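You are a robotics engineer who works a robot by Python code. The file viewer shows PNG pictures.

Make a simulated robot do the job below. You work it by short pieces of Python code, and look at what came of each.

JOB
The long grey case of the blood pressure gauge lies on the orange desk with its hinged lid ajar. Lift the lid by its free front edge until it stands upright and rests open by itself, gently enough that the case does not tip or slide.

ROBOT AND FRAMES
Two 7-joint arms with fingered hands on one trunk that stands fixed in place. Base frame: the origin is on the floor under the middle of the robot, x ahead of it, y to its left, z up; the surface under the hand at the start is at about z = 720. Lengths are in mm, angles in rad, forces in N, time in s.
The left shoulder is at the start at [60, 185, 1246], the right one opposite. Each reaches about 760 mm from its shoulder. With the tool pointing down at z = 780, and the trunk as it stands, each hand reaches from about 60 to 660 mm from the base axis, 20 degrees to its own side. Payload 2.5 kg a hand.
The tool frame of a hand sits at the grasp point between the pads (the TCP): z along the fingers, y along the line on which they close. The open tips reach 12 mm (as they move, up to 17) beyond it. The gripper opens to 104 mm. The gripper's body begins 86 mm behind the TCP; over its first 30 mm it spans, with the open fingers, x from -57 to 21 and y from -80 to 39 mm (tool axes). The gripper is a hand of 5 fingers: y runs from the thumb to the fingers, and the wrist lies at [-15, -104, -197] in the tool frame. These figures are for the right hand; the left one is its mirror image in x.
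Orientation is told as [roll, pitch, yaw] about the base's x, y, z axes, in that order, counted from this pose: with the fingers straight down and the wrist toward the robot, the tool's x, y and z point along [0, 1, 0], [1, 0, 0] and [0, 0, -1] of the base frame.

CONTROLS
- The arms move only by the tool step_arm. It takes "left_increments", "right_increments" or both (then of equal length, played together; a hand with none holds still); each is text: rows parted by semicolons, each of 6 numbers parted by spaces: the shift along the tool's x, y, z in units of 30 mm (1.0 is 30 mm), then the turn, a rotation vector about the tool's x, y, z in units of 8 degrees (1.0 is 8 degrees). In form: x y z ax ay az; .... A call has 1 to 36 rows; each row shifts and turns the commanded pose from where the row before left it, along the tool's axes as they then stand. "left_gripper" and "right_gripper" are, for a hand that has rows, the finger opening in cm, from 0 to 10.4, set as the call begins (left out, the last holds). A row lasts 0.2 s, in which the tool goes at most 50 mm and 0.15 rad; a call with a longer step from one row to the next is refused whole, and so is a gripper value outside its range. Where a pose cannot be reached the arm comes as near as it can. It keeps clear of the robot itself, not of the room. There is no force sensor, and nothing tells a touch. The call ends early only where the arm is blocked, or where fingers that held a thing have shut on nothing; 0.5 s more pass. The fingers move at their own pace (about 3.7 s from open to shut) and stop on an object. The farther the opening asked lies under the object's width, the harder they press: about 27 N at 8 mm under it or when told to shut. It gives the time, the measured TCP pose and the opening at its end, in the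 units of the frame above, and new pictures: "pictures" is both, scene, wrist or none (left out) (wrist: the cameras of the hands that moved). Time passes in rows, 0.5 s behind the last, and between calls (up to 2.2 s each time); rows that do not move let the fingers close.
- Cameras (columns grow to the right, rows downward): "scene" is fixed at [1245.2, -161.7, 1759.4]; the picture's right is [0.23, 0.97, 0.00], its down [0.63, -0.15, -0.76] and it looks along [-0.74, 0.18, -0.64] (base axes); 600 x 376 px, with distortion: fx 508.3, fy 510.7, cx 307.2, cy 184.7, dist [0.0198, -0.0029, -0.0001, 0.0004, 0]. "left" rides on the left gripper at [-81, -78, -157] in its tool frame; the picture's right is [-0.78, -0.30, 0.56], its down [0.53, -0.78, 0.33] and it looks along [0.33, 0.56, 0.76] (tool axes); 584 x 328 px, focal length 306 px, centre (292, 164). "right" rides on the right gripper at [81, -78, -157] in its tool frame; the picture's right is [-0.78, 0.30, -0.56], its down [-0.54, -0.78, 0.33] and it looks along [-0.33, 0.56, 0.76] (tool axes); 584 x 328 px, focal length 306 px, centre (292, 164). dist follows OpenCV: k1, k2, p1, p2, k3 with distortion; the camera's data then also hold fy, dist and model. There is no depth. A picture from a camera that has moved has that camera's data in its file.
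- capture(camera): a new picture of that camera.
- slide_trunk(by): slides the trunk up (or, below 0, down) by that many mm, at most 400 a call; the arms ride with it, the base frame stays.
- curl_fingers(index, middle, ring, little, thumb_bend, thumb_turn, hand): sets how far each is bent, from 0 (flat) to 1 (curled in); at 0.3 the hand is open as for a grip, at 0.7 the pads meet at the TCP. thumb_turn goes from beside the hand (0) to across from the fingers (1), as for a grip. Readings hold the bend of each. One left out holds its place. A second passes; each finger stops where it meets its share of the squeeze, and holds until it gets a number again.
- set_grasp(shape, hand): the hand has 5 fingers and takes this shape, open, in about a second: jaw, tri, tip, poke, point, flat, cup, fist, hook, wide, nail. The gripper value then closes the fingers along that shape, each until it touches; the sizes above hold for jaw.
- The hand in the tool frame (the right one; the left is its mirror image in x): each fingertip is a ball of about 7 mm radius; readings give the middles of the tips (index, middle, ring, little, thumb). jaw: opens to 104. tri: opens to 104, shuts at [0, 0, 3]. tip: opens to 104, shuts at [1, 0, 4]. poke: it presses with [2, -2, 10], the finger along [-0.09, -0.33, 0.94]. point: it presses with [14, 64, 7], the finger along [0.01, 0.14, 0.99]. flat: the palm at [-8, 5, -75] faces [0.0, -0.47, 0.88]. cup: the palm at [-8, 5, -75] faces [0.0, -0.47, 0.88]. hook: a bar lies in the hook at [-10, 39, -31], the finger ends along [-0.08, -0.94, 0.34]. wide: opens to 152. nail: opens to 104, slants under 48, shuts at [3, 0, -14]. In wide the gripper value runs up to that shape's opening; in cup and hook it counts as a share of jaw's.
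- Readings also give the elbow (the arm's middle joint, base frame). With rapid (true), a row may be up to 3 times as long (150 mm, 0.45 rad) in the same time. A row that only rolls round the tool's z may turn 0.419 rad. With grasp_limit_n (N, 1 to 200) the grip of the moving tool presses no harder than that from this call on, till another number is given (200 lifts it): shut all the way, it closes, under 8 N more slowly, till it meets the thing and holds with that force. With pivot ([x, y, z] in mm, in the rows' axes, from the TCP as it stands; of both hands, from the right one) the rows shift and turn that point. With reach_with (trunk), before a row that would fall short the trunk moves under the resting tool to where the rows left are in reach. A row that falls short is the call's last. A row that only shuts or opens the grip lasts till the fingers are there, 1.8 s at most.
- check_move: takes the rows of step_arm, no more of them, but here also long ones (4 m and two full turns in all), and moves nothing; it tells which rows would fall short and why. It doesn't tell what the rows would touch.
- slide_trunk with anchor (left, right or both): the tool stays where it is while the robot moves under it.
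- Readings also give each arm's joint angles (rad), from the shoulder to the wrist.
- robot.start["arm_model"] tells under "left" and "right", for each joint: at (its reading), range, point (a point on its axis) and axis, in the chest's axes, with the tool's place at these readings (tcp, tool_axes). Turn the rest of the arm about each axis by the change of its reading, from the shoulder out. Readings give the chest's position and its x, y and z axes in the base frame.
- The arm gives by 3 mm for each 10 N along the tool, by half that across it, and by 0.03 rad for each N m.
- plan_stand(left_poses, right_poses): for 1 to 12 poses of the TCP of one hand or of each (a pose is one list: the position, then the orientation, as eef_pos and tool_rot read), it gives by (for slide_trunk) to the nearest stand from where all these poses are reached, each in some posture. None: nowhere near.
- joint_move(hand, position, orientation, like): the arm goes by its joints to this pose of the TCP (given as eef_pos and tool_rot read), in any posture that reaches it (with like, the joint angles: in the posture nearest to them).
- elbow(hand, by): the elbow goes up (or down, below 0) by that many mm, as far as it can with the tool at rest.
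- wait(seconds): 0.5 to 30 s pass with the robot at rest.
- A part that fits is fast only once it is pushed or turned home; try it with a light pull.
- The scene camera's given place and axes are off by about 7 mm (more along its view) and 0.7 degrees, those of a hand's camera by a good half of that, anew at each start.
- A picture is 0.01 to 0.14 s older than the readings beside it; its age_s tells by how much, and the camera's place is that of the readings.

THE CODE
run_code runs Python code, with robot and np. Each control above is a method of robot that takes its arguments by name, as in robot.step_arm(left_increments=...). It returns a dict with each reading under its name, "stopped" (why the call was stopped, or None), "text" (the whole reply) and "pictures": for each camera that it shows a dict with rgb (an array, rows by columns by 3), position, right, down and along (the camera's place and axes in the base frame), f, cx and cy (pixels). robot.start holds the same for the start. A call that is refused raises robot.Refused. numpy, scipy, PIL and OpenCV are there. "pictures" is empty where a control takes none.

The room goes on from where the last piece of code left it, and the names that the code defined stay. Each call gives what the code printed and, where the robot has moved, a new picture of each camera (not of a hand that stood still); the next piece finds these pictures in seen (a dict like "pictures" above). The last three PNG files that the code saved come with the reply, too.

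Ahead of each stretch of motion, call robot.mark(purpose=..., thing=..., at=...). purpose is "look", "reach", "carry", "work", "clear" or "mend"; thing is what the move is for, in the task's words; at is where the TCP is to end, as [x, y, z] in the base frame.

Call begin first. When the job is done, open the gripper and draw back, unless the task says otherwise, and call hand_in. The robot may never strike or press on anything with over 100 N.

Request:
begin()

```text
The code runs in /workdir/runs/start0.
clock: 0.0
left_eef_pos: [489.6, 205.1, 1221.0]
left_tool_rot: [0.0, 0.0, 0.0]
left_gripper_width: 103.8
left_shape: jaw
left_bend: [0.3, 0.3, 0.3, 0.3, 0.3, 0.97]
left_fingertips: [[-5.5, 58.3, 2.7], [11.0, 59.1, 3.9], [29.0, 60.3, -0.2], [43.3, 57.2, -19.4], [0.8, -58.9, 2.1]]
left_joint angles: [1.339, 0.648, -0.527, 1.754, 0.925, -2.011, 0.59]
left_elbow: [276.4, 343.6, 1210.1]
right_eef_pos: [507.6, -159.7, 1234.5]
right_tool_rot: [0.001, -0.001, -0.001]
right_gripper_width: 103.9
right_shape: jaw
right_bend: [0.3, 0.3, 0.3, 0.3, 0.3, 0.97]
right_fingertips: [[6.6, 58.1, 3.4], [-11.2, 58.2, 4.0], [-28.0, 58.4, -0.2], [-43.9, 57.5, -19.2], [0.0, -58.6, 2.6]]
right_joint angles: [1.689, 0.7, -1.035, 1.648, -1.958, 1.763, -2.34]
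right_elbow: [273.4, -344.1, 1283.3]
trunk travel left (down, up): [-641.0, 299.0]
chest position: [0.6, 0.0, 1245.6]
chest axes: [[1.0, 0.0002, 0.0], [-0.0002, 1.0, 0.0], [0.0, 0.0, 1.0]]
at 0 s; pictures: scene, right, left
```

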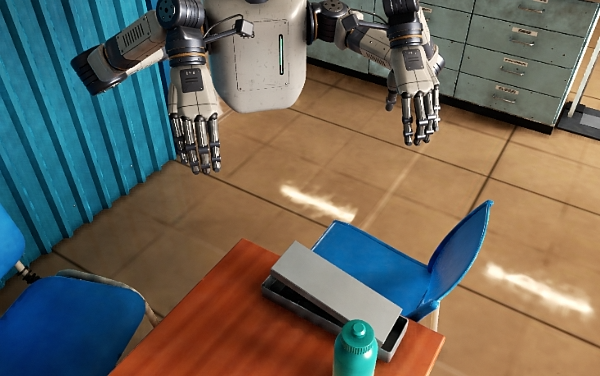

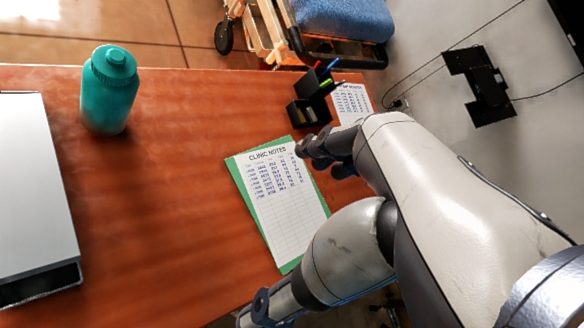

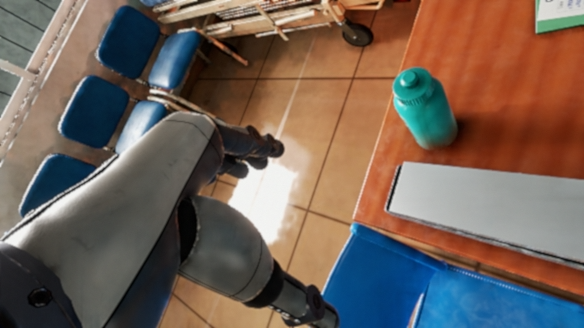

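```python
from PIL import Image
import cv2
st=robot.start
print(st.keys())
P=st['pictures']
for k,v in P.items():
    print(k,{a:(b if a!='rgb' else b.shape) for a,b in v.items()})
def crop(pic,box,s,name):
    im=Image.fromarray(pic['rgb'].astype(np.uint8)).crop(box)
    im=im.resize((im.width*s,im.height*s),Image.BICUBIC); im.save(name)
crop(P['scene'],(230,220,460,376),5,'s.png')
crop(P['right'],(0,20,200,328),4,'r.png')
crop(P['left'],(340,50,584,300),5,'l.png')
print(st['arm_model'])
```

```text
dict_keys(['stopped', 'text', 'clock', 'left_eef_pos', 'left_tool_rot', 'left_gripper_width', 'left_shape', 'left_bend', 'left_fingertips', 'left_joint angles', 'left_elbow', 'right_eef_pos', 'right_tool_rot', 'right_gripper_width', 'right_shape', 'right_bend', 'right_fingertips', 'right_joint angles', 'right_elbow', 'trunk travel left (down, up)', 'chest position', 'chest axes', 'pictures', 'arm_model'])
scene {'position': array([1245.2, -161.7, 1759.4]), 'right': array([0.2298, 0.9732, 0.    ]), 'down': array([ 0.6276, -0.1482, -0.7643]), 'along': array([-0.7438,  0.1756, -0.6449]), 'f': 508.3, 'cx': 307.2, 'cy': 184.7, 'fy': 510.7, 'dist': array([ 0.0198, -0.0029, -0.0001,  0.0004,  0.    ]), 'model': 'radial', 'age_s': 0.026, 'rgb': (376, 600, 3)}
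right {'position': array([ 429.5,  -76.3, 1392.5]), 'right': array([ 0.2965, -0.7753,  0.5577]), 'down': array([-0.7767, -0.5355, -0.3317]), 'along': array([ 0.5558, -0.3347, -0.7609]), 'f': 305.6, 'cx': 292.0, 'cy': 164.0, 'age_s': 0.049, 'rgb': (328, 584, 3)}
left {'position': array([ 413.4,  122.8, 1376.4]), 'right': array([-0.2957, -0.777 , -0.5558]), 'down': array([-0.7769,  0.5342, -0.3333]), 'along': array([ 0.5558,  0.3332, -0.7615]), 'f': 305.6, 'cx': 292.0, 'cy': 164.0, 'age_s': 0.03, 'rgb': (328, 584, 3)}
{'left': {'at': [1.33814, 0.64804, -0.52639, 1.75406, 0.92433, -2.0101, 0.59079], 'range': [[-1.15192, 2.96706], [-0.40143, 2.56563], [-2.56563, 2.56563], [0.03491, 2.51327], [-2.86234, 2.86234], [-2.00713, 2.00713], [-3.00197, 3.00197]], 'point': [[60.0, 126.2, 0.0], [60.0, 185.0, 0.0], [122.8, 233.9, -14.9], [279.3, 340.0, -34.2], [325.1, 308.5, 30.9], [386.0, 219.4, 170.9], [419.1, 219.4, 127.0]], 'axis': [[0.0, -1.0, 0.0], [0.2305, 0.0, 0.9731], [-0.7758, -0.6036, 0.1838], [0.392, -0.6893, -0.6092], [-0.3448, 0.5039, -0.792], [-0.4446, -0.8307, -0.335], [-0.6016, -0.0001, 0.7988]], 'slides': [False, False, False, False, False, False, False], 'tcp': [490.4, 204.4, -26.4], 'tool_axes': [[-0.0003, 1.0, -0.0001], [1.0, 0.0003, -0.0003], [-0.0003, -0.0001, -1.0]]}, 'right': {'at': [1.68965, 0.7004, -1.03585, 1.64794, -1.95791, 1.76331, -2.33979], 'range': [[-1.15192, 2.96706], [-0.40143, 2.56563], [-2.56563, 2.56563], [0.03491, 2.51327], [-2.86234, 2.86234], [-2.00713, 2.00713], [-3.00197, 3.00197]], 'point': [[60.0, -126.2, 0.0], [60.0, -185.0, 0.0], [121.5, -237.2, 7.3], [274.8, -345.9, 35.9], [326.5, -299.0, 85.5], [402.5, -174.3, 185.1], [435.6, -174.3, 141.1]], 'axis': [[0.0, -1.0, 0.0], [0.1186, 0.0, -0.9929], [0.7592, -0.6445, 0.0907], [-0.4283, -0.3898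, 0.8152], [0.4301, 0.7055, 0.5633], [-0.5742, 0.6953, -0.4324], [0.6015, 0.0, -0.7988]], 'slides': [False, False, False, False, False, False, False], 'tcp': [506.9, -159.3, -12.2], 'tool_axes': [[-0.0001, 1.0, -0.0001], [1.0, 0.0001, -0.0004], [-0.0004, -0.0001, -1.0]]}}
at 0 s; pictures: s.png, r.png, l.png
```

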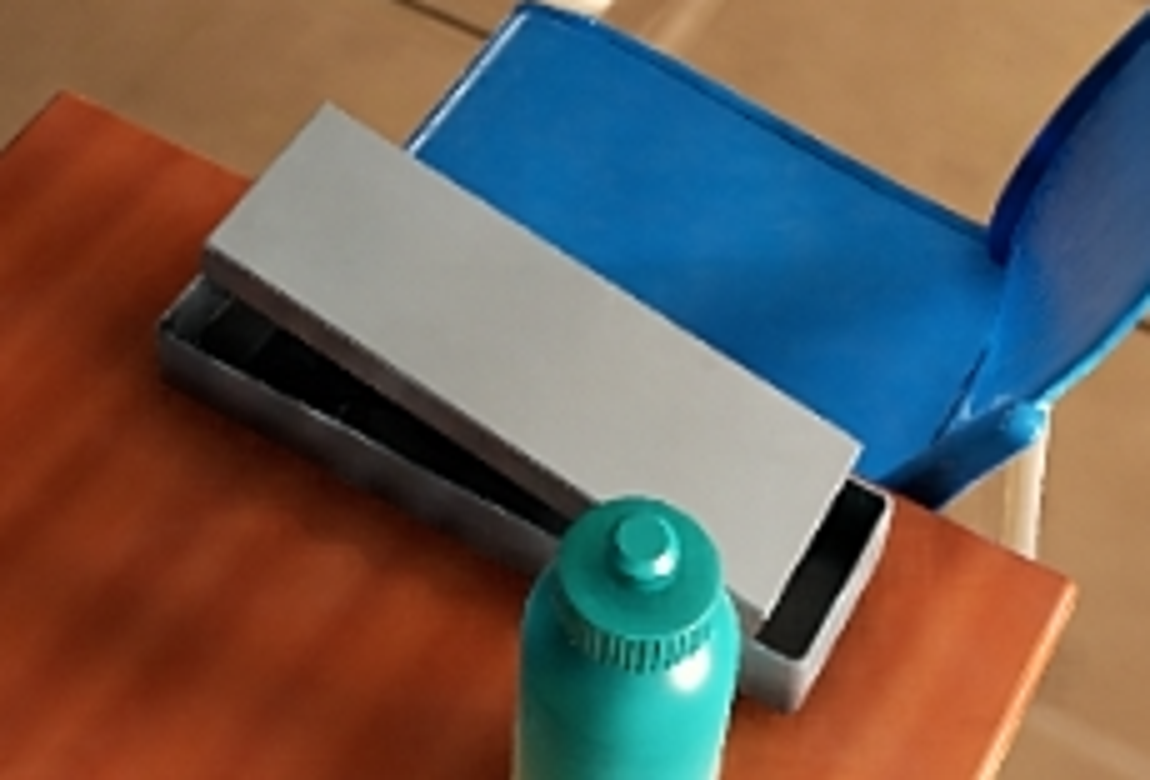

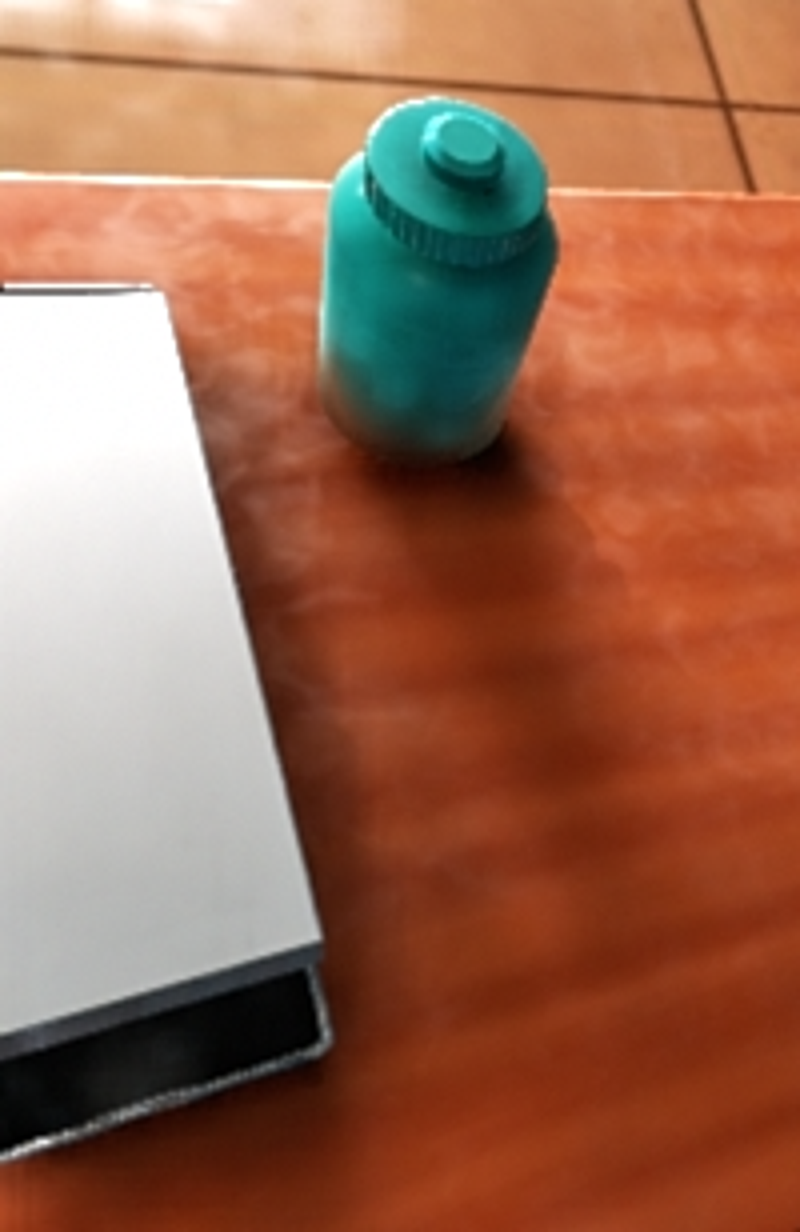

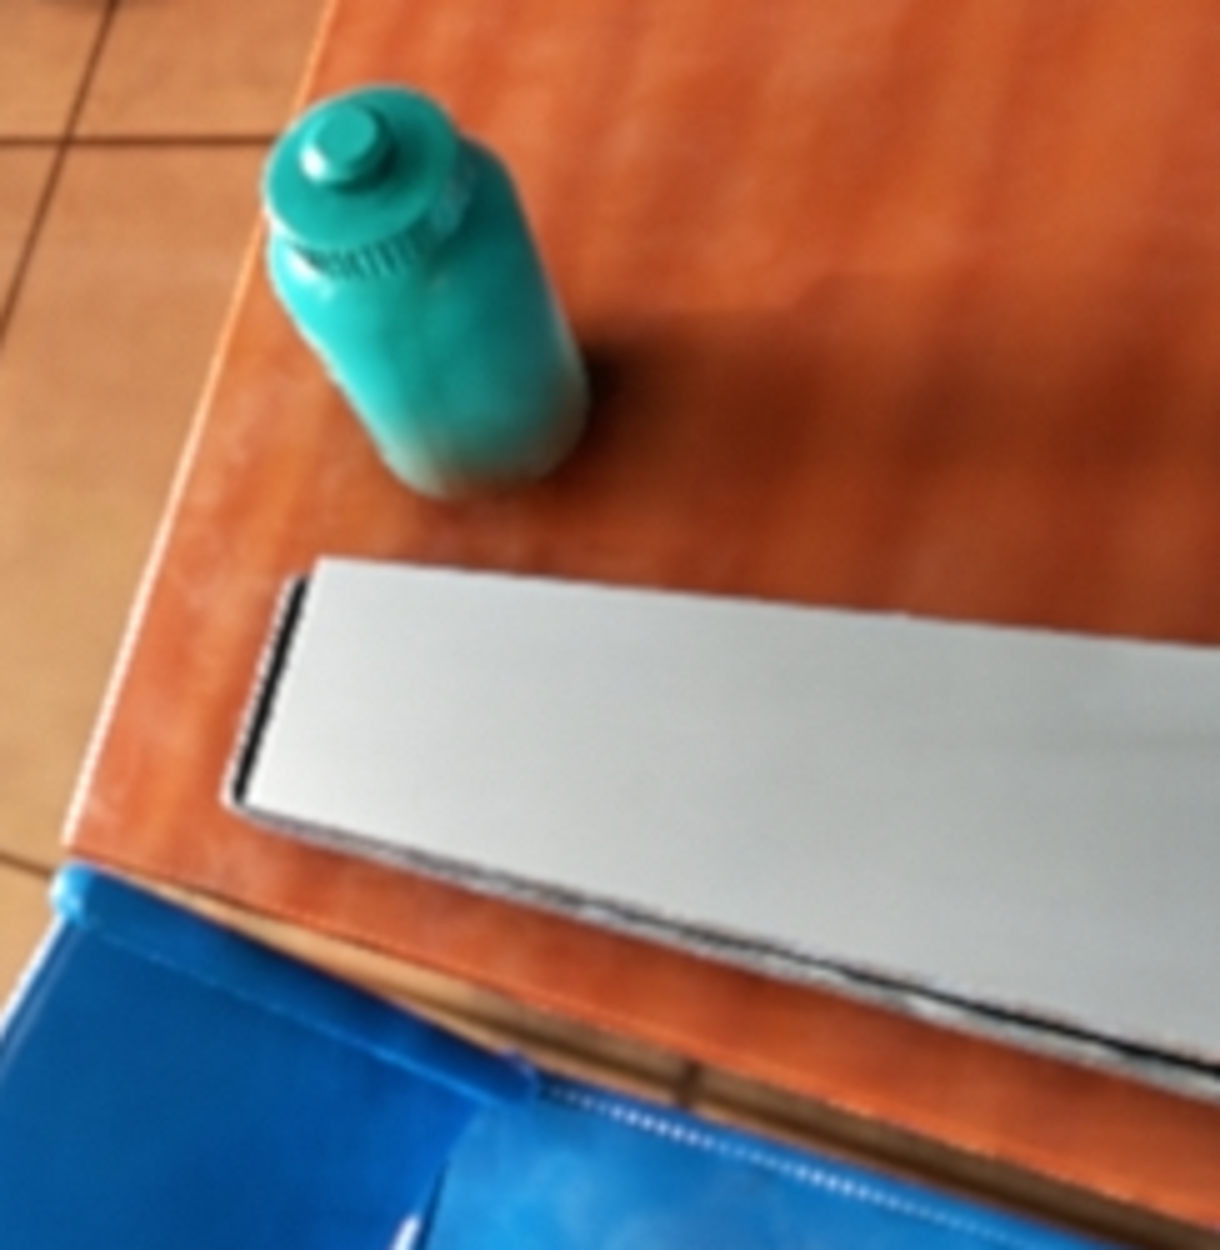

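```python
def ray(pic,u,v):
    fx=pic['f']; fy=pic.get('fy',fx)
    if 'dist' in pic:
        K=np.array([[fx,0,pic['cx']],[0,fy,pic['cy']],[0,0,1]])
        x,y=cv2.undistortPoints(np.array([[[u,v]]],float),K,np.array(pic['dist']))[0,0]
    else: x=(u-pic['cx'])/fx; y=(v-pic['cy'])/fy
    d=x*np.array(pic['right'])+y*np.array(pic['down'])+np.array(pic['along'])
    return np.array(pic['position'],float),d/np.linalg.norm(d)
def proj(pic,p):
    q=np.array(p,float)-pic['position']
    x,y,z=q@pic['right'],q@pic['down'],q@pic['along']
    x/=z;y/=z
    if 'dist' in pic:
        k1,k2,p1,p2,k3=pic['dist'];r=x*x+y*y
        x,y=x*(1+k1*r+k2*r*r)+2*p1*x*y+p2*(r+2*x*x),y*(1+k1*r+k2*r*r)+p1*(r+2*y*y)+2*p2*x*y
    return np.array([pic['cx']+pic['f']*x,pic['cy']+pic.get('fy',pic['f'])*y])
def tri(rs):
    A=np.zeros((3,3));b=np.zeros(3)
    for o,d in rs:
        M=np.eye(3)-np.outer(d,d);A+=M;b+=M@o
    p=np.linalg.solve(A,b)
    return p,[round(float(np.linalg.norm(np.cross(p-o,d))),1) for o,d in rs]
def onz(pic,u,v,z):
    o,d=ray(pic,u,v);return o+d*(z-o[2])/d[2]
np.set_printoptions(precision=1,suppress=True)
S=lambda a,b:ray(P['scene'],230+a/5,220+b/5)
R=lambda a,b:ray(P['right'],a/4,20+b/4)
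L=lambda a,b:ray(P['left'],340+a/5,50+b/5)
print('A',tri([S(207,245),R(322,940)]))
print('A low',tri([S(204,275),R(321,965)]))
print('base A',tri([S(160,325),R(331,1050)]))
print('D',tri([S(765,620),R(162,292),L(320,558)]))
print('C',tri([S(862,447),L(245,803)]))
print('bottle top',tri([S(643,538),R(467,140),L(346,132)]))
print('desk corner',tri([S(1075,583),L(66,848)]))
print('base C',tri([S(893,495),L(225,803)]))
print('base D',tri([S(800,662),L(292,578)]))
for z in (820,830,840,850):print(z,onz(P['scene'],230+207/5,220+245/5,z),onz(P['scene'],230+329/5,220+101/5,z))
print('desk',onz(P['scene'],230+62/5,220+92/5,720),onz(P['scene'],230+1075/5,220+583/5,720))
print('foot',onz(P['scene'],230+163/5,220+380/5,720),onz(P['scene'],230+795/5,220+712/5,720))
```

```text
A (array([480.2, -61.8, 860.7]), [3.6, 3.6])
A low (array([475.2, -64.6, 834.4]), [2.6, 2.6])
base A (array([454.2, -84.7, 778.2]), [2.9, 2.9])
D (array([685.1, 144.4, 797.5]), [7.0, 2.0, 5.1])
C (array([612.4, 215.4, 799. ]), [5.6, 5.6])
bottle top (array([733.1,  61.5, 951.7]), [4.6, 0.0, 4.6])
desk corner (array([658.8, 309.4, 728.6]), [4.0, 4.0])
base C (array([624.7, 227.4, 775.6]), [4.5, 4.5])
base D (array([694.3, 158.3, 773.5]), [5.9, 5.9])
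820 [445.4 -61.  820. ] [366.7  16.  820. ]
830 [453.9 -62.1 830. ] [376.   14.1 830. ]
840 [462.4 -63.2 840. ] [385.4  12.2 840. ]
850 [470.9 -64.2 850. ] [394.7  10.3 850. ]
desk [ 231.8 -110.1  720. ] [654.1 308.9 720. ]
foot [441.5 -87.4 720. ] [686.5 158.4 720. ]
at 0 s; pictures: none, as the robot has not moved
```

```python
def avg(cam,n=6):
    ps=[robot.capture(camera=cam)['pictures'][cam] for i in range(n)]
    p=dict(ps[-1]);p['rgb']=np.mean([q['rgb'].astype(float) for q in ps],0);return p
A0={c:avg(c) for c in ('scene','right','left')}
def crop(pic,box,s,name,g=1.0,pts=None,lines=None):
    a=(255*(np.clip(pic['rgb'],0,255)/255.)**g).astype(np.uint8)
    im=Image.fromarray(a).crop(box)
    im=np.array(im.resize((im.width*s,im.height*s),Image.LANCZOS))
    f=lambda p:tuple(int(round(x)) for x in (proj(pic,p)-box[:2])*s)
    for p in (pts or []): cv2.circle(im,f(p),4,(0,255,0),1)
    for a_,b_ in (lines or []): cv2.line(im,f(a_),f(b_),(255,255,0),1,cv2.LINE_AA)
    Image.fromarray(im).save(name)
crop(A0['scene'],(250,230,350,320),12,'s.png',0.6)
crop(A0['scene'],(350,290,430,370),12,'s2.png',0.6)
crop(A0['right'],(0,230,100,320),12,'r.png',0.5)
print(robot.capture(camera='scene')['text'])
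```

```text
taken
at 0 s; pictures: s.png, s2.png, r.png
```

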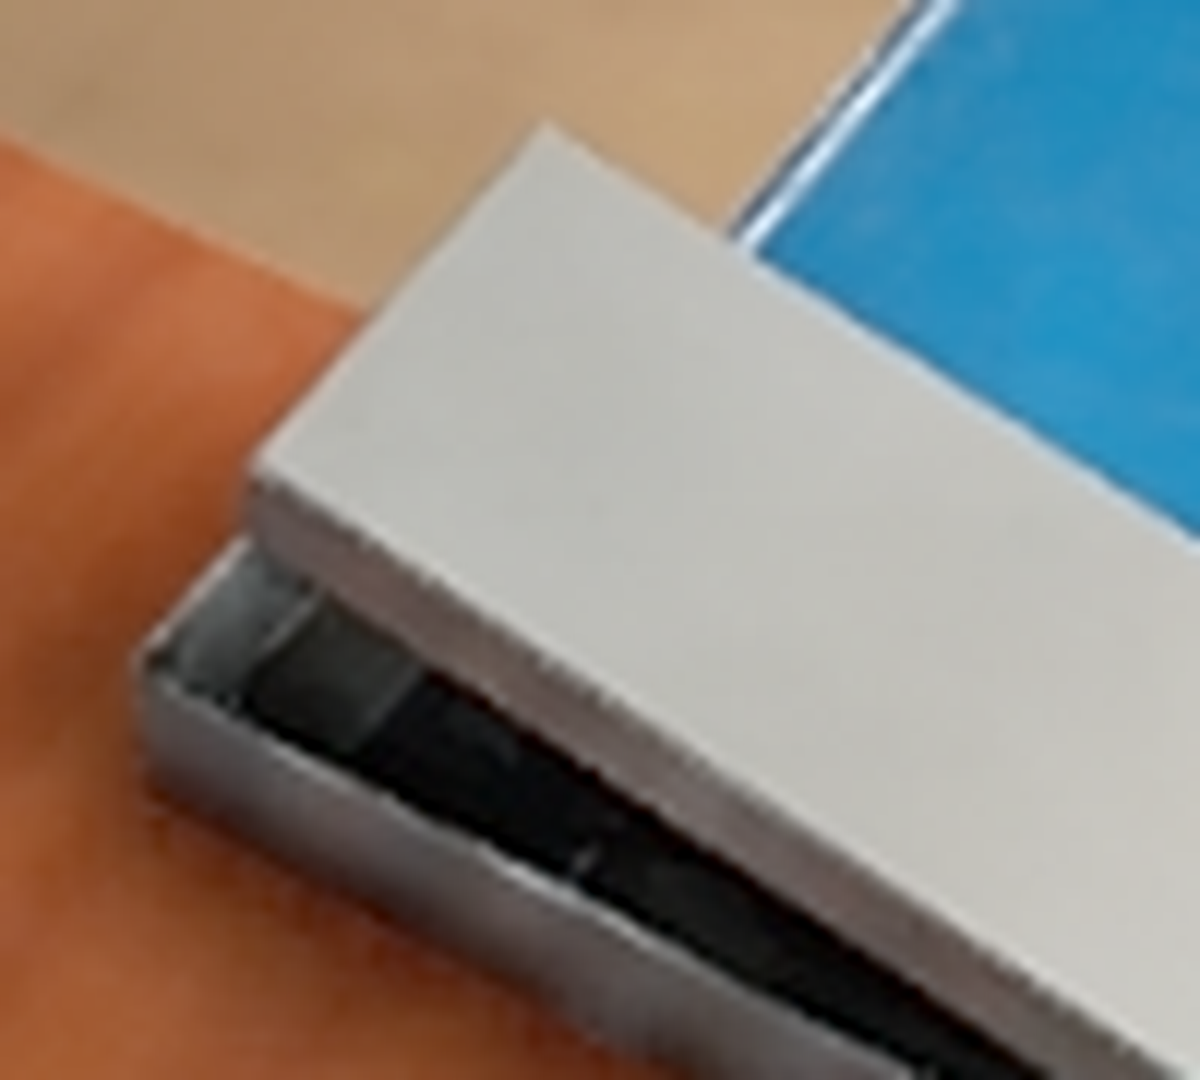

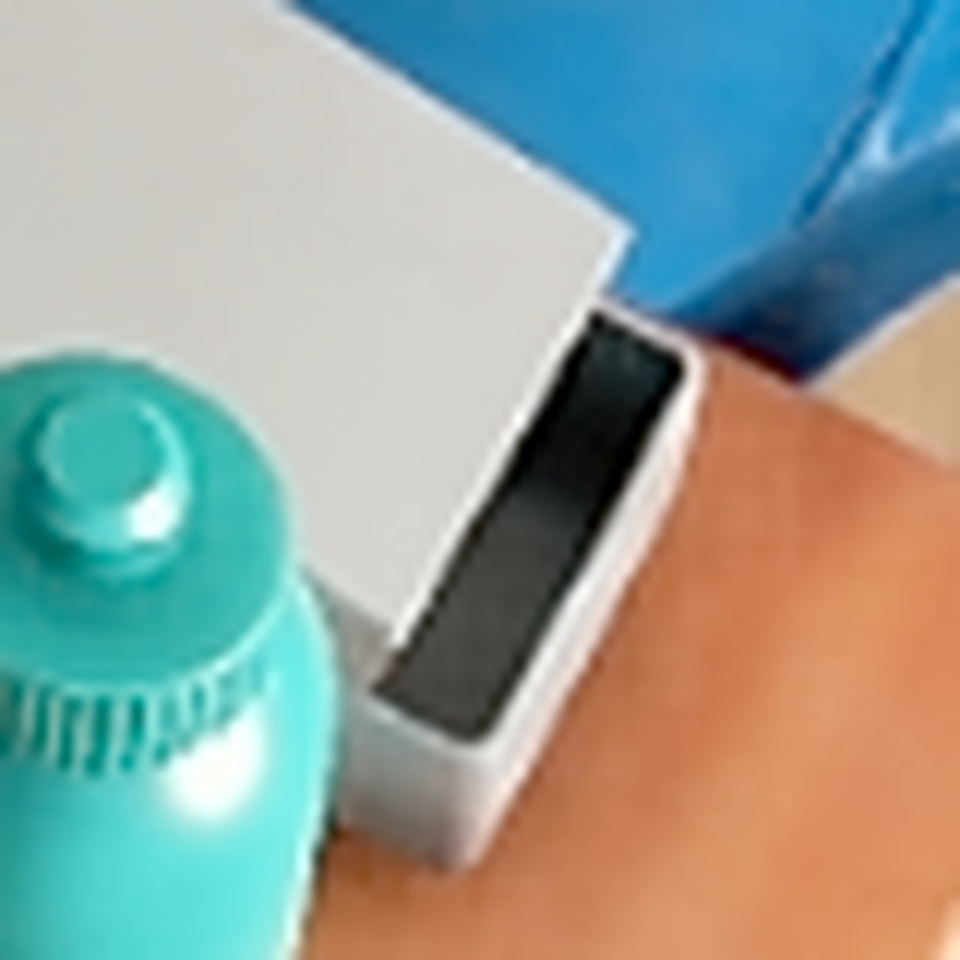

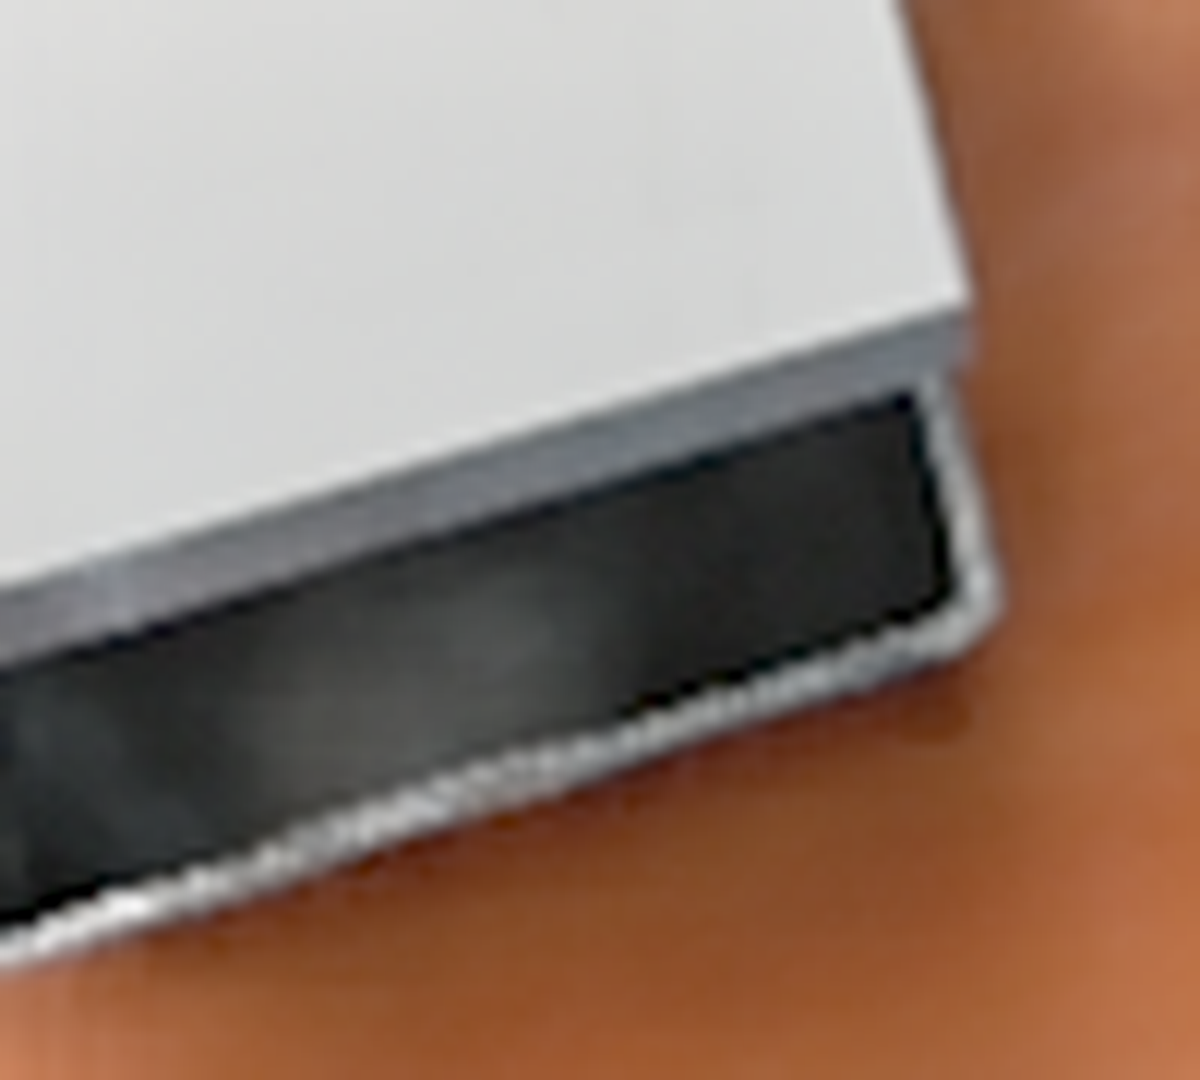

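```python
from scipy.optimize import least_squares
from scipy.spatial.transform import Rotation as Rot
def adj(pic,e):
    # e: camera-frame shift (3), rotvec (3)
    Rm=np.array([pic['right'],pic['down'],pic['along']]).T
    R2=Rm@Rot.from_rotvec(e[3:]).as_matrix()
    q=dict(pic);q['position']=np.array(pic['position'])+Rm@e[:3];q['right'],q['down'],q['along']=R2.T
    return q
names=['x','y','z','yaw','th','L','W','T','uf','ub','Wb','zr','zd']
x0=np.array([649,180,798,0.79,0.21,297,104,22,-325,18,104,775,725])
def model(x):
    X,Y,Z,yaw,th,Ll,W,T,uf,ub,Wb,zr,zd=x[:13]
    u=np.array([np.cos(yaw),np.sin(yaw),0]);v=np.array([-u[1],u[0],0]);w=np.array([0,0,1.])
    O=np.array([X,Y,Z]);d=-u*np.cos(th)+w*np.sin(th);n=u*np.sin(th)+w*np.cos(th)
    m={'D':O-v*W/2,'C':O+v*W/2}
    m['A']=m['D']+d*Ll;m['B']=m['C']+d*Ll
    for k in 'ABCD': m[k+'l']=m[k]-n*T
    O2=np.array([X,Y,0])
    for k,uu,s in (('A',uf,-1),('B',uf,1),('C',ub,1),('D',ub,-1)):
        m['b'+k]=O2+u*uu+s*v*Wb/2+w*zr; m['f'+k]=O2+u*uu+s*v*Wb/2+w*zd
    return m
c=lambda o,s,a,b:np.array([o[0]+a/s,o[1]+b/s])
s1=lambda a,b:c((250,230),12,a,b);s2=lambda a,b:c((350,290),12,a,b);r1=lambda a,b:c((0,230),12,a,b);l1=lambda a,b:c((340,50),5,a,b);r0=lambda a,b:c((0,20),4,a,b);s0=lambda a,b:c((230,220),5,a,b)
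views={'s':('scene',A0['scene']),'r':('right',A0['right']),'l':('left',A0['left'])}
obs=[('s','A',s1(250,465),.5),('s','B',s1(548,120),.5),('s','Al',s1(243,535),1),('s','bA',s1(128,662),1),('s','fA',s1(140,780),1.5),
('s','C',s2(637,232),.5),('s','D',s2(398,640),.5),('s','Dl',s2(372,695),1),('s','bC',s2(712,352),1),('s','bD',s2(482,765),1),('s','fD',s2(465,885),1.2),
('r','A',r1(972,298),.4),('r','Al',r1(968,370),.7),('r','bA',r1(1012,635),.7),('r','D',r0(163,292),.7),
('l','D',l1(320,558),.6),('l','C',l1(245,803),.6),('l','bC',l1(222,806),1),('l','bD',l1(292,575),1)]
lobs=[('r','A','B',r1(0,592),.4),('r','Al','Bl',r1(0,668),.5),('r','bA','bB',r1(0,970),.7),('l','D','A',l1(1220,650),.5),('l','C','B',l1(1220,1052),.6)]
free=[[('s',s2(100,450)),('r',r0(467,140)),('l',l1(346,132))],[('s',s0(1075,583)),('l',l1(66,848))]]
ci={'scene':0,'right':1,'left':2}
def res(x):
    m=model(x);E=x[13:31].reshape(3,6);F=x[31:].reshape(-1,3)
    V={k:adj(p,E[ci[cn]]) for k,(cn,p) in views.items()}
    r=[]
    for k,n,px,s in obs:r+=list((proj(V[k],m[n])-px)/s)
    for k,a,b,px,s in lobs:
        pa,pb=proj(V[k],m[a]),proj(V[k],m[b]);t=(pb-pa)/np.linalg.norm(pb-pa);e=px-pa;r.append((t[0]*e[1]-t[1]*e[0])/s)
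    for f,o in zip(F,free):
        for k,px in o:r+=list((proj(V[k],f)-px)/.7)
    r.append((F[1][2]-x[12])/2);r.append((x[12]-720)/8)
    r+=list(E[0]/np.array([4,4,7,.007,.007,.007]))
    for i in(1,2):r+=list(E[i]/np.array([2.3,2.3,4,.004,.004,.004]))
    return np.array(r)
sol=least_squares(res,np.r_[x0,np.zeros(18),733,61,951,659,309,725],x_scale='jac')
X=sol.x;sd=np.sqrt(np.diag(np.linalg.inv(sol.jac.T@sol.jac)))
print(sol.cost)
for n,a,b in zip(names,X,sd):print(n,round(a,3),round(b,3))
print(np.round(X[13:31].reshape(3,6)*[1,1,1,57,57,57],2),X[31:])
M=model(X)
for k in M:print(k,M[k])
print(np.round(sol.fun,1))
```

```text
7.799629490817528
x 651.932 2.878
y 184.756 2.649
z 791.028 4.983
yaw 0.783 0.003
th 0.205 0.007
L 298.715 2.123
W 103.855 1.057
T 26.361 1.922
uf -328.237 2.46
ub 18.495 1.154
Wb 102.57 1.683
zr 765.594 5.541
zd 722.395 5.596
[[ 2.2  0.8 -1.6 -0.3  0.2 -0.3]
 [-0.1 -0.2 -0.6 -0.   0.   0. ]
 [ 1.  -0.  -1.1  0.   0.   0.1]] [737.   63.5 946.8 663.  315.  721.4]
D [688.6 148.  791. ]
C [615.3 221.6 791. ]
A [481.3 -58.4 851.8]
B [408.   15.2 851.8]
Al [477.5 -62.2 826. ]
Bl [404.2  11.5 826. ]
Cl [611.5 217.8 765.2]
Dl [684.8 144.2 765.2]
bA [455.5 -83.1 765.6]
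fA [455.5 -83.1 722.4]
bB [383.1 -10.4 765.6]
fB [383.1 -10.4 722.4]
bC [628.9 234.2 765.6]
fC [628.9 234.2 722.4]
bD [701.2 161.5 765.6]
fD [701.2 161.5 722.4]
[ 0.5 -0.9 -0.3  0.7 -0.6  0.  -0.   0.1 -0.1  0.9  0.3 -0.6  1.  -0.1
 -0.8  0.8 -0.2  0.2  0.2 -0.  -0.5  0.6 -0.2  0.7  0.7 -0.6 -0.8 -0.8
  0.4  0.5  0.2 -0.2 -0.1  0.8 -0.1 -0.2  0.3 -0.6 -0.1 -0.4  0.9 -0.3
  0.4 -0.2  0.2 -0.1 -0.5  0.4  0.2 -0.5 -0.3 -0.6 -0.3 -0.5  0.3  0.6
  0.2 -0.2 -0.7  0.6 -0.8 -0.  -0.1 -0.1 -0.1  0.1  0.1  0.4 -0.  -0.3
  0.2  0.1  0.3]
at 0 s; pictures: none, as the robot has not moved
```

```python
H=(M['Cl']+M['Dl'])/2; yaw=X[3]; LL=X[5]; TT=X[7]
U=np.array([np.cos(yaw),np.sin(yaw),0]);V=np.array([-U[1],U[0],0]);Z=np.array([0,0,1.])
R0=np.array([[0,1,0],[1,0,0],[0,0,-1.]]).T
def Rtool(psi,phi):
    psi,phi=np.radians([psi,phi]);h=np.array([np.cos(psi),np.sin(psi),0])
    z=h*np.cos(phi)-Z*np.sin(phi);y=h*np.sin(phi)+Z*np.cos(phi)
    return np.array([np.cross(y,z),y,z]).T
def Rread(rpy):return Rot.from_euler('xyz',rpy).as_matrix()@R0
def rpy(Rm):return Rot.from_matrix(Rm@R0.T).as_euler('xyz')
def lidpt(th,r,n,v=0):
    t=np.radians(th);return H+r*(-U*np.cos(t)+Z*np.sin(t))+n*(U*np.sin(t)+Z*np.cos(t))+v*V
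def rows(cur,poses):
    p,Rm=cur;out=[]
    for q,Q in poses:
        out.append(' '.join('%.4f'%a for a in np.r_[Rm.T@(q-p)/30,np.degrees(Rot.from_matrix(Rm.T@Q).as_rotvec())/8]));p,Rm=q,Q
    return '; '.join(out)
cur=(np.array(st['right_eef_pos']),Rread(st['right_tool_rot']))
for psi1,phi1,v in ((45,58,15),(38,58,20),(38,50,20),(35,65,20)):
    ps=[(lidpt(12,LL+60,10,v),Rtool(45,35))]
    for th in (12,30,50,70,80,85,88,91,94,97,100):
        f=min(1,(th-12)/60);ps.append((lidpt(th,LL-25,15,v),Rtool(45+(psi1-45)*f,35+(phi1-35)*f)))
    print(psi1,phi1,v,robot.check_move(right_increments=rows(cur,ps))['text'])
curL=(np.array(st['left_eef_pos']),Rread(st['left_tool_rot']))
for psi0,phi0,phi1 in ((45,40,75),(25,40,75)):
    ps=[(lidpt(12,LL+50,10,0),Rtool(psi0,phi0))]
    for th in (12,30,50,70,80,85,88,91,94,97,100):
        f=min(1,(th-12)/70);ps.append((lidpt(th,LL-25,15,0),Rtool(psi0+(45-psi0)*f,phi0+(phi1-phi0)*f)))
    print('L',psi0,phi0,phi1,robot.check_move(left_increments=rows(curL,ps))['text'])
```

```text
45 58 15 right hand would fall short: row 8, 9, 10, 11, 12 (row 8: joint 7 at its end (1 is at the shoulder); short by 4.0 mm and 0.0 rad; no clear posture reaches the last pose from here; with reach_with the robot looks for a place from which the rows are in reach)
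right fingertips at the last pose, as now bent (base frame): [[712.0, 276.0, 1059.0], [725.0, 265.0, 1059.0], [735.0, 252.0, 1062.0], [738.0, 233.0, 1077.0], [645.0, 201.0, 998.0]]
38 58 20 right hand would fall short: row 10, 11, 12 (row 10: joint 7 at its end (1 is at the shoulder); short by 10.0 mm and 0.0 rad; no clear posture reaches the last pose from here; with reach_with the robot looks for a place from which the rows are in reach)
right fingertips at the last pose, as now bent (base frame): [[713.0, 276.0, 1059.0], [725.0, 263.0, 1059.0], [733.0, 248.0, 1062.0], [733.0, 229.0, 1077.0], [638.0, 209.0, 998.0]]
38 50 20 right hand would fall short: row 11, 12 (row 11: joint 2 at its end (1 is at the shoulder); short by 15.0 mm and 0.0 rad; no clear posture reaches the last pose from here; with reach_with the robot looks for a place from which the rows are in reach)
right fingertips at the last pose, as now bent (base frame): [[710.0, 273.0, 1066.0], [721.0, 260.0, 1066.0], [730.0, 245.0, 1069.0], [728.0, 225.0, 1082.0], [642.0, 212.0, 992.0]]
35 65 20 right hand would fall short: row 9, 10, 11, 12 (row 9: joint 2 at its end (1 is at the shoulder); short by 5.0 mm and 0.0 rad; no clear posture reaches the last pose from here; with reach_with the robot looks for a place from which the rows are in reach)
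right fingertips at the last pose, as now bent (base frame): [[717.0, 275.0, 1053.0], [728.0, 262.0, 1052.0], [737.0, 247.0, 1056.0], [737.0, 229.0, 1072.0], [634.0, 209.0, 1004.0]]
L 45 40 75 left hand would fall short: row 1, 2, 3 (row 1: joint 2, 6 at its end (1 is at the shoulder); short by 95.0 mm and 0.244 rad; another posture of the arm reaches the last pose; with reach_with the robot looks for a place from which the rows are in reach)
left fingertips at the last pose, as now bent (base frame): [[737.0, 260.0, 1043.0], [726.0, 273.0, 1042.0], [714.0, 285.0, 1047.0], [698.0, 290.0, 1064.0], [653.0, 184.0, 1014.0]]
L 25 40 75 left hand would fall short: row 1, 2 (row 1: the arm would meet the robot's body; short by 22.0 mm and 0.052 rad; another posture of the arm reaches the last pose; with reach_with the robot looks for a place from which the rows are in reach)
left fingertips at the last pose, as now bent (base frame): [[737.0, 260.0, 1043.0], [726.0, 273.0, 1043.0], [714.0, 285.0, 1047.0], [698.0, 290.0, 1064.0], [653.0, 184.0, 1014.0]]
at 0 s; pictures: scene
```

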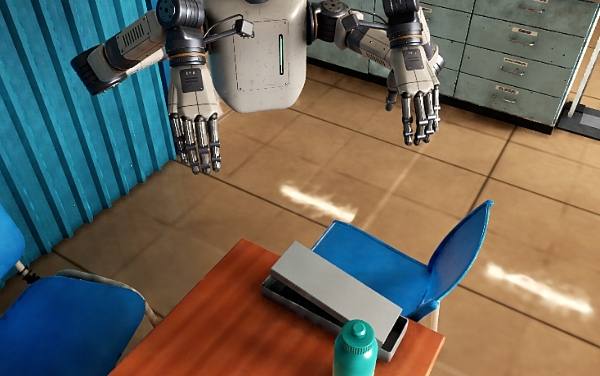

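```python
def fk(hand,q,chest=np.array([0.6,0,1245.6])):
    m=st['arm_model'][hand];Rm=np.eye(3);t=np.zeros(3);pts=[]
    for i in range(7):
        p=np.array(m['point'][i]);a=np.array(m['axis'][i]);pts.append(Rm@p+t+chest)
        Ri=Rot.from_rotvec(a/np.linalg.norm(a)*(q[i]-m['at'][i])).as_matrix()
        t=t+Rm@(p-Ri@p);Rm=Rm@Ri
    return Rm@np.array(m['tcp'])+t+chest,Rm@np.array(m['tool_axes']).T,np.array(pts)
def ik(hand,p,Rm,q0,chest=np.array([0.6,0,1245.6]),w=3):
    rg=np.array(st['arm_model'][hand]['range'])
    def f(q):
        a,B,_=fk(hand,q,chest);return np.r_[a-p,300*Rot.from_matrix(B@Rm.T).as_rotvec(),w*(q-q0)]
    s=least_squares(f,np.clip(q0,rg[:,0]+.021,rg[:,1]-.021),bounds=(rg[:,0]+.02,rg[:,1]-.02));return s.x,np.linalg.norm(s.fun[:6])
from scipy.spatial.transform import Slerp
def slerp(Ra,Rb,f):return Ra@Rot.from_rotvec(f*Rot.from_matrix(Ra.T@Rb).as_rotvec()).as_matrix()
np.set_printoptions(precision=2,suppress=True,linewidth=150)
for psi0,phi0,psi1,phi1,v in ((45,40,38,52,20),(40,45,35,55,20)):
    q=np.array(st['right_joint angles'])
    p1,R1=lidpt(12,LL+60,10,v),Rtool(psi0,phi0)
    for f in np.linspace(0,1,9)[1:]:
        q,e=ik('right',cur[0]+(p1-cur[0])*f,slerp(cur[1],R1,f),q);print(f,q,round(e,1),fk('right',q)[2][[3,5]].round().ravel())
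    for th in (12,20,30,40,50,60,70,80,85,88,91,94,97,100):
        f=min(1,(th-12)/60);q,e=ik('right',lidpt(th,LL-25,15,v),Rtool(psi0+(psi1-psi0)*f,phi0+(phi1-phi0)*f),q);print(th,q,round(e,1),fk('right',q)[2][[3,5]].round().ravel())
```

```text
0.125 [ 1.52  0.85 -1.02  1.93 -2.02  1.58 -2.26] 0.0 [ 253. -376. 1246.  370. -180. 1371.]
0.25 [ 1.33  0.98 -1.04  2.15 -2.15  1.35 -2.2 ] 0.0 [ 223. -400. 1217.  341. -186. 1307.]
0.375 [ 1.13  1.09 -1.09  2.29 -2.39  1.09 -2.13] 0.0 [ 191. -416. 1194.  315. -192. 1242.]
0.5 [ 0.88  1.15 -1.14  2.34 -2.75  0.84 -2.03] 0.1 [ 163. -425. 1172.  293. -198. 1175.]
0.625 [ 0.1   0.9  -0.52  2.29 -2.84  0.65 -2.49] 0.2 [  95. -391. 1073.  275. -204. 1106.]
0.75 [-0.12  0.79 -0.47  2.14 -2.84  0.3  -2.75] 0.0 [  55. -370. 1048.  260. -209. 1037.]
0.875 [-0.13  0.76 -0.6   1.91 -2.84 -0.07 -2.88] 0.0 [  50. -363. 1042.  250. -213.  966.]
1.0 [-0.04  0.72 -0.8   1.62 -2.84 -0.44 -2.96] 0.0 [  66. -351. 1032.  243. -216.  896.]
12 [ 0.2   0.49 -0.92  1.37 -2.84 -0.38 -2.95] 0.0 [ 122. -298. 1008.  303. -156.  884.]
20 [ 0.2   0.51 -0.86  1.54 -2.83 -0.18 -2.97] 0.0 [ 121. -303. 1009.  310. -144.  926.]
30 [ 0.23  0.47 -0.8   1.69 -2.83  0.06 -2.96] 0.0 [ 130. -295. 1008.  324. -124.  975.]
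40 [ 0.31  0.39 -0.77  1.74 -2.84  0.27 -2.94] 0.0 [ 152. -275. 1007.  344.  -99. 1020.]
50 [ 0.42  0.27 -0.75  1.71 -2.84  0.45 -2.95] 0.0 [ 181. -245. 1011.  368.  -69. 1060.]
60 [ 0.54  0.13 -0.73  1.6  -2.84  0.57 -2.98] 0.6 [ 211. -206. 1022.  396.  -36. 1092.]
70 [ 0.69 -0.01 -0.73  1.4  -2.84  0.61 -2.98] 3.2 [ 243. -170. 1046.  429.   -2. 1118.]
80 [ 0.83 -0.14 -0.73  1.12 -2.84  0.53 -2.98] 1.2 [ 267. -134. 1078.  460.   34. 1129.]
85 [ 0.92 -0.21 -0.75  0.93 -2.82  0.45 -2.98] 0.0 [ 278. -115. 1100.  476.   52. 1130.]
88 [ 1.   -0.26 -0.78  0.78 -2.78  0.38 -2.98] 0.0 [ 285. -103. 1118.  487.   62. 1130.]
91 [ 1.1  -0.31 -0.85  0.58 -2.68  0.28 -2.98] 0.1 [ 291.  -89. 1142.  497.   72. 1130.]
94 [ 1.26 -0.38 -1.26  0.31 -2.23  0.11 -2.97] 3.0 [ 294.  -67. 1177.  504.   80. 1129.]
97 [ 1.3  -0.38 -1.51  0.3  -2.32  0.07 -2.62] 16.7 [ 295.  -66. 1182.  503.   83. 1128.]
100 [ 1.3  -0.38 -1.54  0.31 -2.54  0.07 -2.37] 30.7 [ 295.  -66. 1182.  501.   84. 1127.]
0.125 [ 1.53  0.84 -1.03  1.92 -2.02  1.6  -2.26] 0.0 [ 255. -374. 1247.  372. -177. 1372.]
0.25 [ 1.35  0.96 -1.05  2.14 -2.15  1.39 -2.19] 0.0 [ 229. -396. 1219.  343. -180. 1311.]
0.375 [ 1.16  1.06 -1.1   2.29 -2.38  1.17 -2.12] 0.0 [ 201. -411. 1195.  317. -184. 1247.]
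0.5 [ 0.94  1.11 -1.16  2.35 -2.72  0.95 -2.02] 0.0 [ 175. -419. 1172.  294. -188. 1183.]
0.625 [ 0.11  0.82 -0.49  2.32 -2.84  0.81 -2.53] 0.3 [ 100. -376. 1057.  274. -192. 1117.]
0.75 [-0.15  0.67 -0.4   2.19 -2.84  0.49 -2.83] 0.1 [  47. -347. 1029.  257. -195. 1050.]
0.875 [-0.21  0.66 -0.49  2.   -2.84  0.13 -2.95] 0.0 [  33. -344. 1028.  244. -198.  983.]
1.0 [-0.12  0.68 -0.68  1.73 -2.84 -0.23 -2.98] 7.1 [  49. -346. 1028.  238. -205.  916.]
12 [ 0.14  0.47 -0.82  1.47 -2.84 -0.18 -2.98] 9.3 [ 109. -294. 1003.  300. -147.  903.]
20 [ 0.14  0.47 -0.77  1.63 -2.84  0.01 -2.98] 9.2 [ 110. -295. 1003.  308. -136.  944.]
30 [ 0.19  0.42 -0.72  1.75 -2.84  0.24 -2.98] 8.8 [ 123. -283. 1001.  323. -116.  993.]
40 [ 0.29  0.33 -0.7   1.78 -2.84  0.44 -2.98] 9.0 [ 148. -261. 1001.  344.  -92. 1037.]
50 [ 0.41  0.22 -0.69  1.73 -2.84  0.59 -2.98] 10.4 [ 182. -231. 1008.  370.  -64. 1075.]
60 [ 0.56  0.1  -0.7   1.6  -2.84  0.68 -2.98] 12.5 [ 216. -198. 1024.  401.  -33. 1106.]
70 [ 0.75  0.01 -0.77  1.39 -2.84  0.69 -2.89] 14.1 [ 256. -173. 1058.  435.    2. 1131.]
80 [ 1.11 -0.   -1.21  1.09 -2.84  0.55 -2.39] 7.6 [ 306. -165. 1133.  463.   43. 1144.]
85 [ 1.22 -0.09 -1.35  0.91 -2.84  0.45 -2.24] 2.3 [ 313. -141. 1157.  475.   62. 1142.]
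88 [ 1.24 -0.17 -1.36  0.77 -2.82  0.39 -2.26] 0.0 [ 311. -121. 1163.  484.   73. 1141.]
91 [ 1.27 -0.27 -1.39  0.57 -2.71  0.3  -2.32] 0.1 [ 306.  -95. 1175.  494.   83. 1140.]
94 [ 1.33 -0.38 -1.53  0.34 -2.46  0.18 -2.43] 4.7 [ 297.  -66. 1187.  500.   90. 1139.]
97 [ 1.33 -0.38 -1.57  0.34 -2.51  0.17 -2.33] 18.6 [ 297.  -66. 1187.  499.   91. 1138.]
100 [ 1.32 -0.38 -1.57  0.35 -2.58  0.17 -2.26] 32.6 [ 296.  -66. 1186.  498.   92. 1136.]
at 0 s; pictures: none, as the robot has not moved
```

```python
def ease(n):
    t=np.arange(1,n+1)/n;return t*t*(3-2*t)
G=55;THUMB=np.array([0,-(G/2+7),2.5]);VV=22
def pose_thumb(th,depth,n,psi,phi,v=VV):
    Rm=Rtool(psi,phi);return lidpt(th,LL-depth,n,v)-Rm@THUMB,Rm
th0=np.degrees(X[4])
for psi0,phi0 in ((45,35),(42,35)):
    pg,Rg=pose_thumb(th0,22,-15,psi0,phi0)
    pre=pg-75*U
    app=[(cur[0]+(pre-cur[0])*f,slerp(cur[1],Rg,f)) for f in ease(16)]
    ps=app+[(pg,Rg)]
    for th in (20,30,40,50,60,70,80,85,88,91,94,97,100):
        f=min(1,(th-12)/60);ps.append(pose_thumb(th,22+18*f,-7,psi0+(37-psi0)*f,phi0+(52-phi0)*f))
    print(pg,pre,robot.check_move(right_increments=rows(cur,ps))['text'])
```

```text
[450.96  15.84 836.49] [397.81 -37.07 836.49] right hand would fall short: row 23, 24, 25, 28, 29, 30 (row 23: joint 5, 7 at its end (1 is at the shoulder); short by 26.0 mm and 0.035 rad; no clear posture reaches the last pose from here; with reach_with the robot looks for a place from which the rows are in reach)
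right fingertips at the last pose, as now bent (base frame): [[713.0, 273.0, 1076.0], [724.0, 260.0, 1076.0], [733.0, 245.0, 1079.0], [731.0, 225.0, 1093.0], [642.0, 212.0, 1005.0]]
[451.6   15.16 836.49] [398.44 -37.75 836.49] right hand would fall short: row 23, 24, 25, 28, 29, 30 (row 23: joint 5, 7 at its end (1 is at the shoulder); short by 50.0 mm and 0.052 rad; no clear posture reaches the last pose from here; with reach_with the robot looks for a place from which the rows are in reach)
right fingertips at the last pose, as now bent (base frame): [[713.0, 273.0, 1077.0], [724.0, 260.0, 1077.0], [733.0, 245.0, 1080.0], [731.0, 225.0, 1093.0], [642.0, 212.0, 1006.0]]
at 0 s; pictures: scene
```

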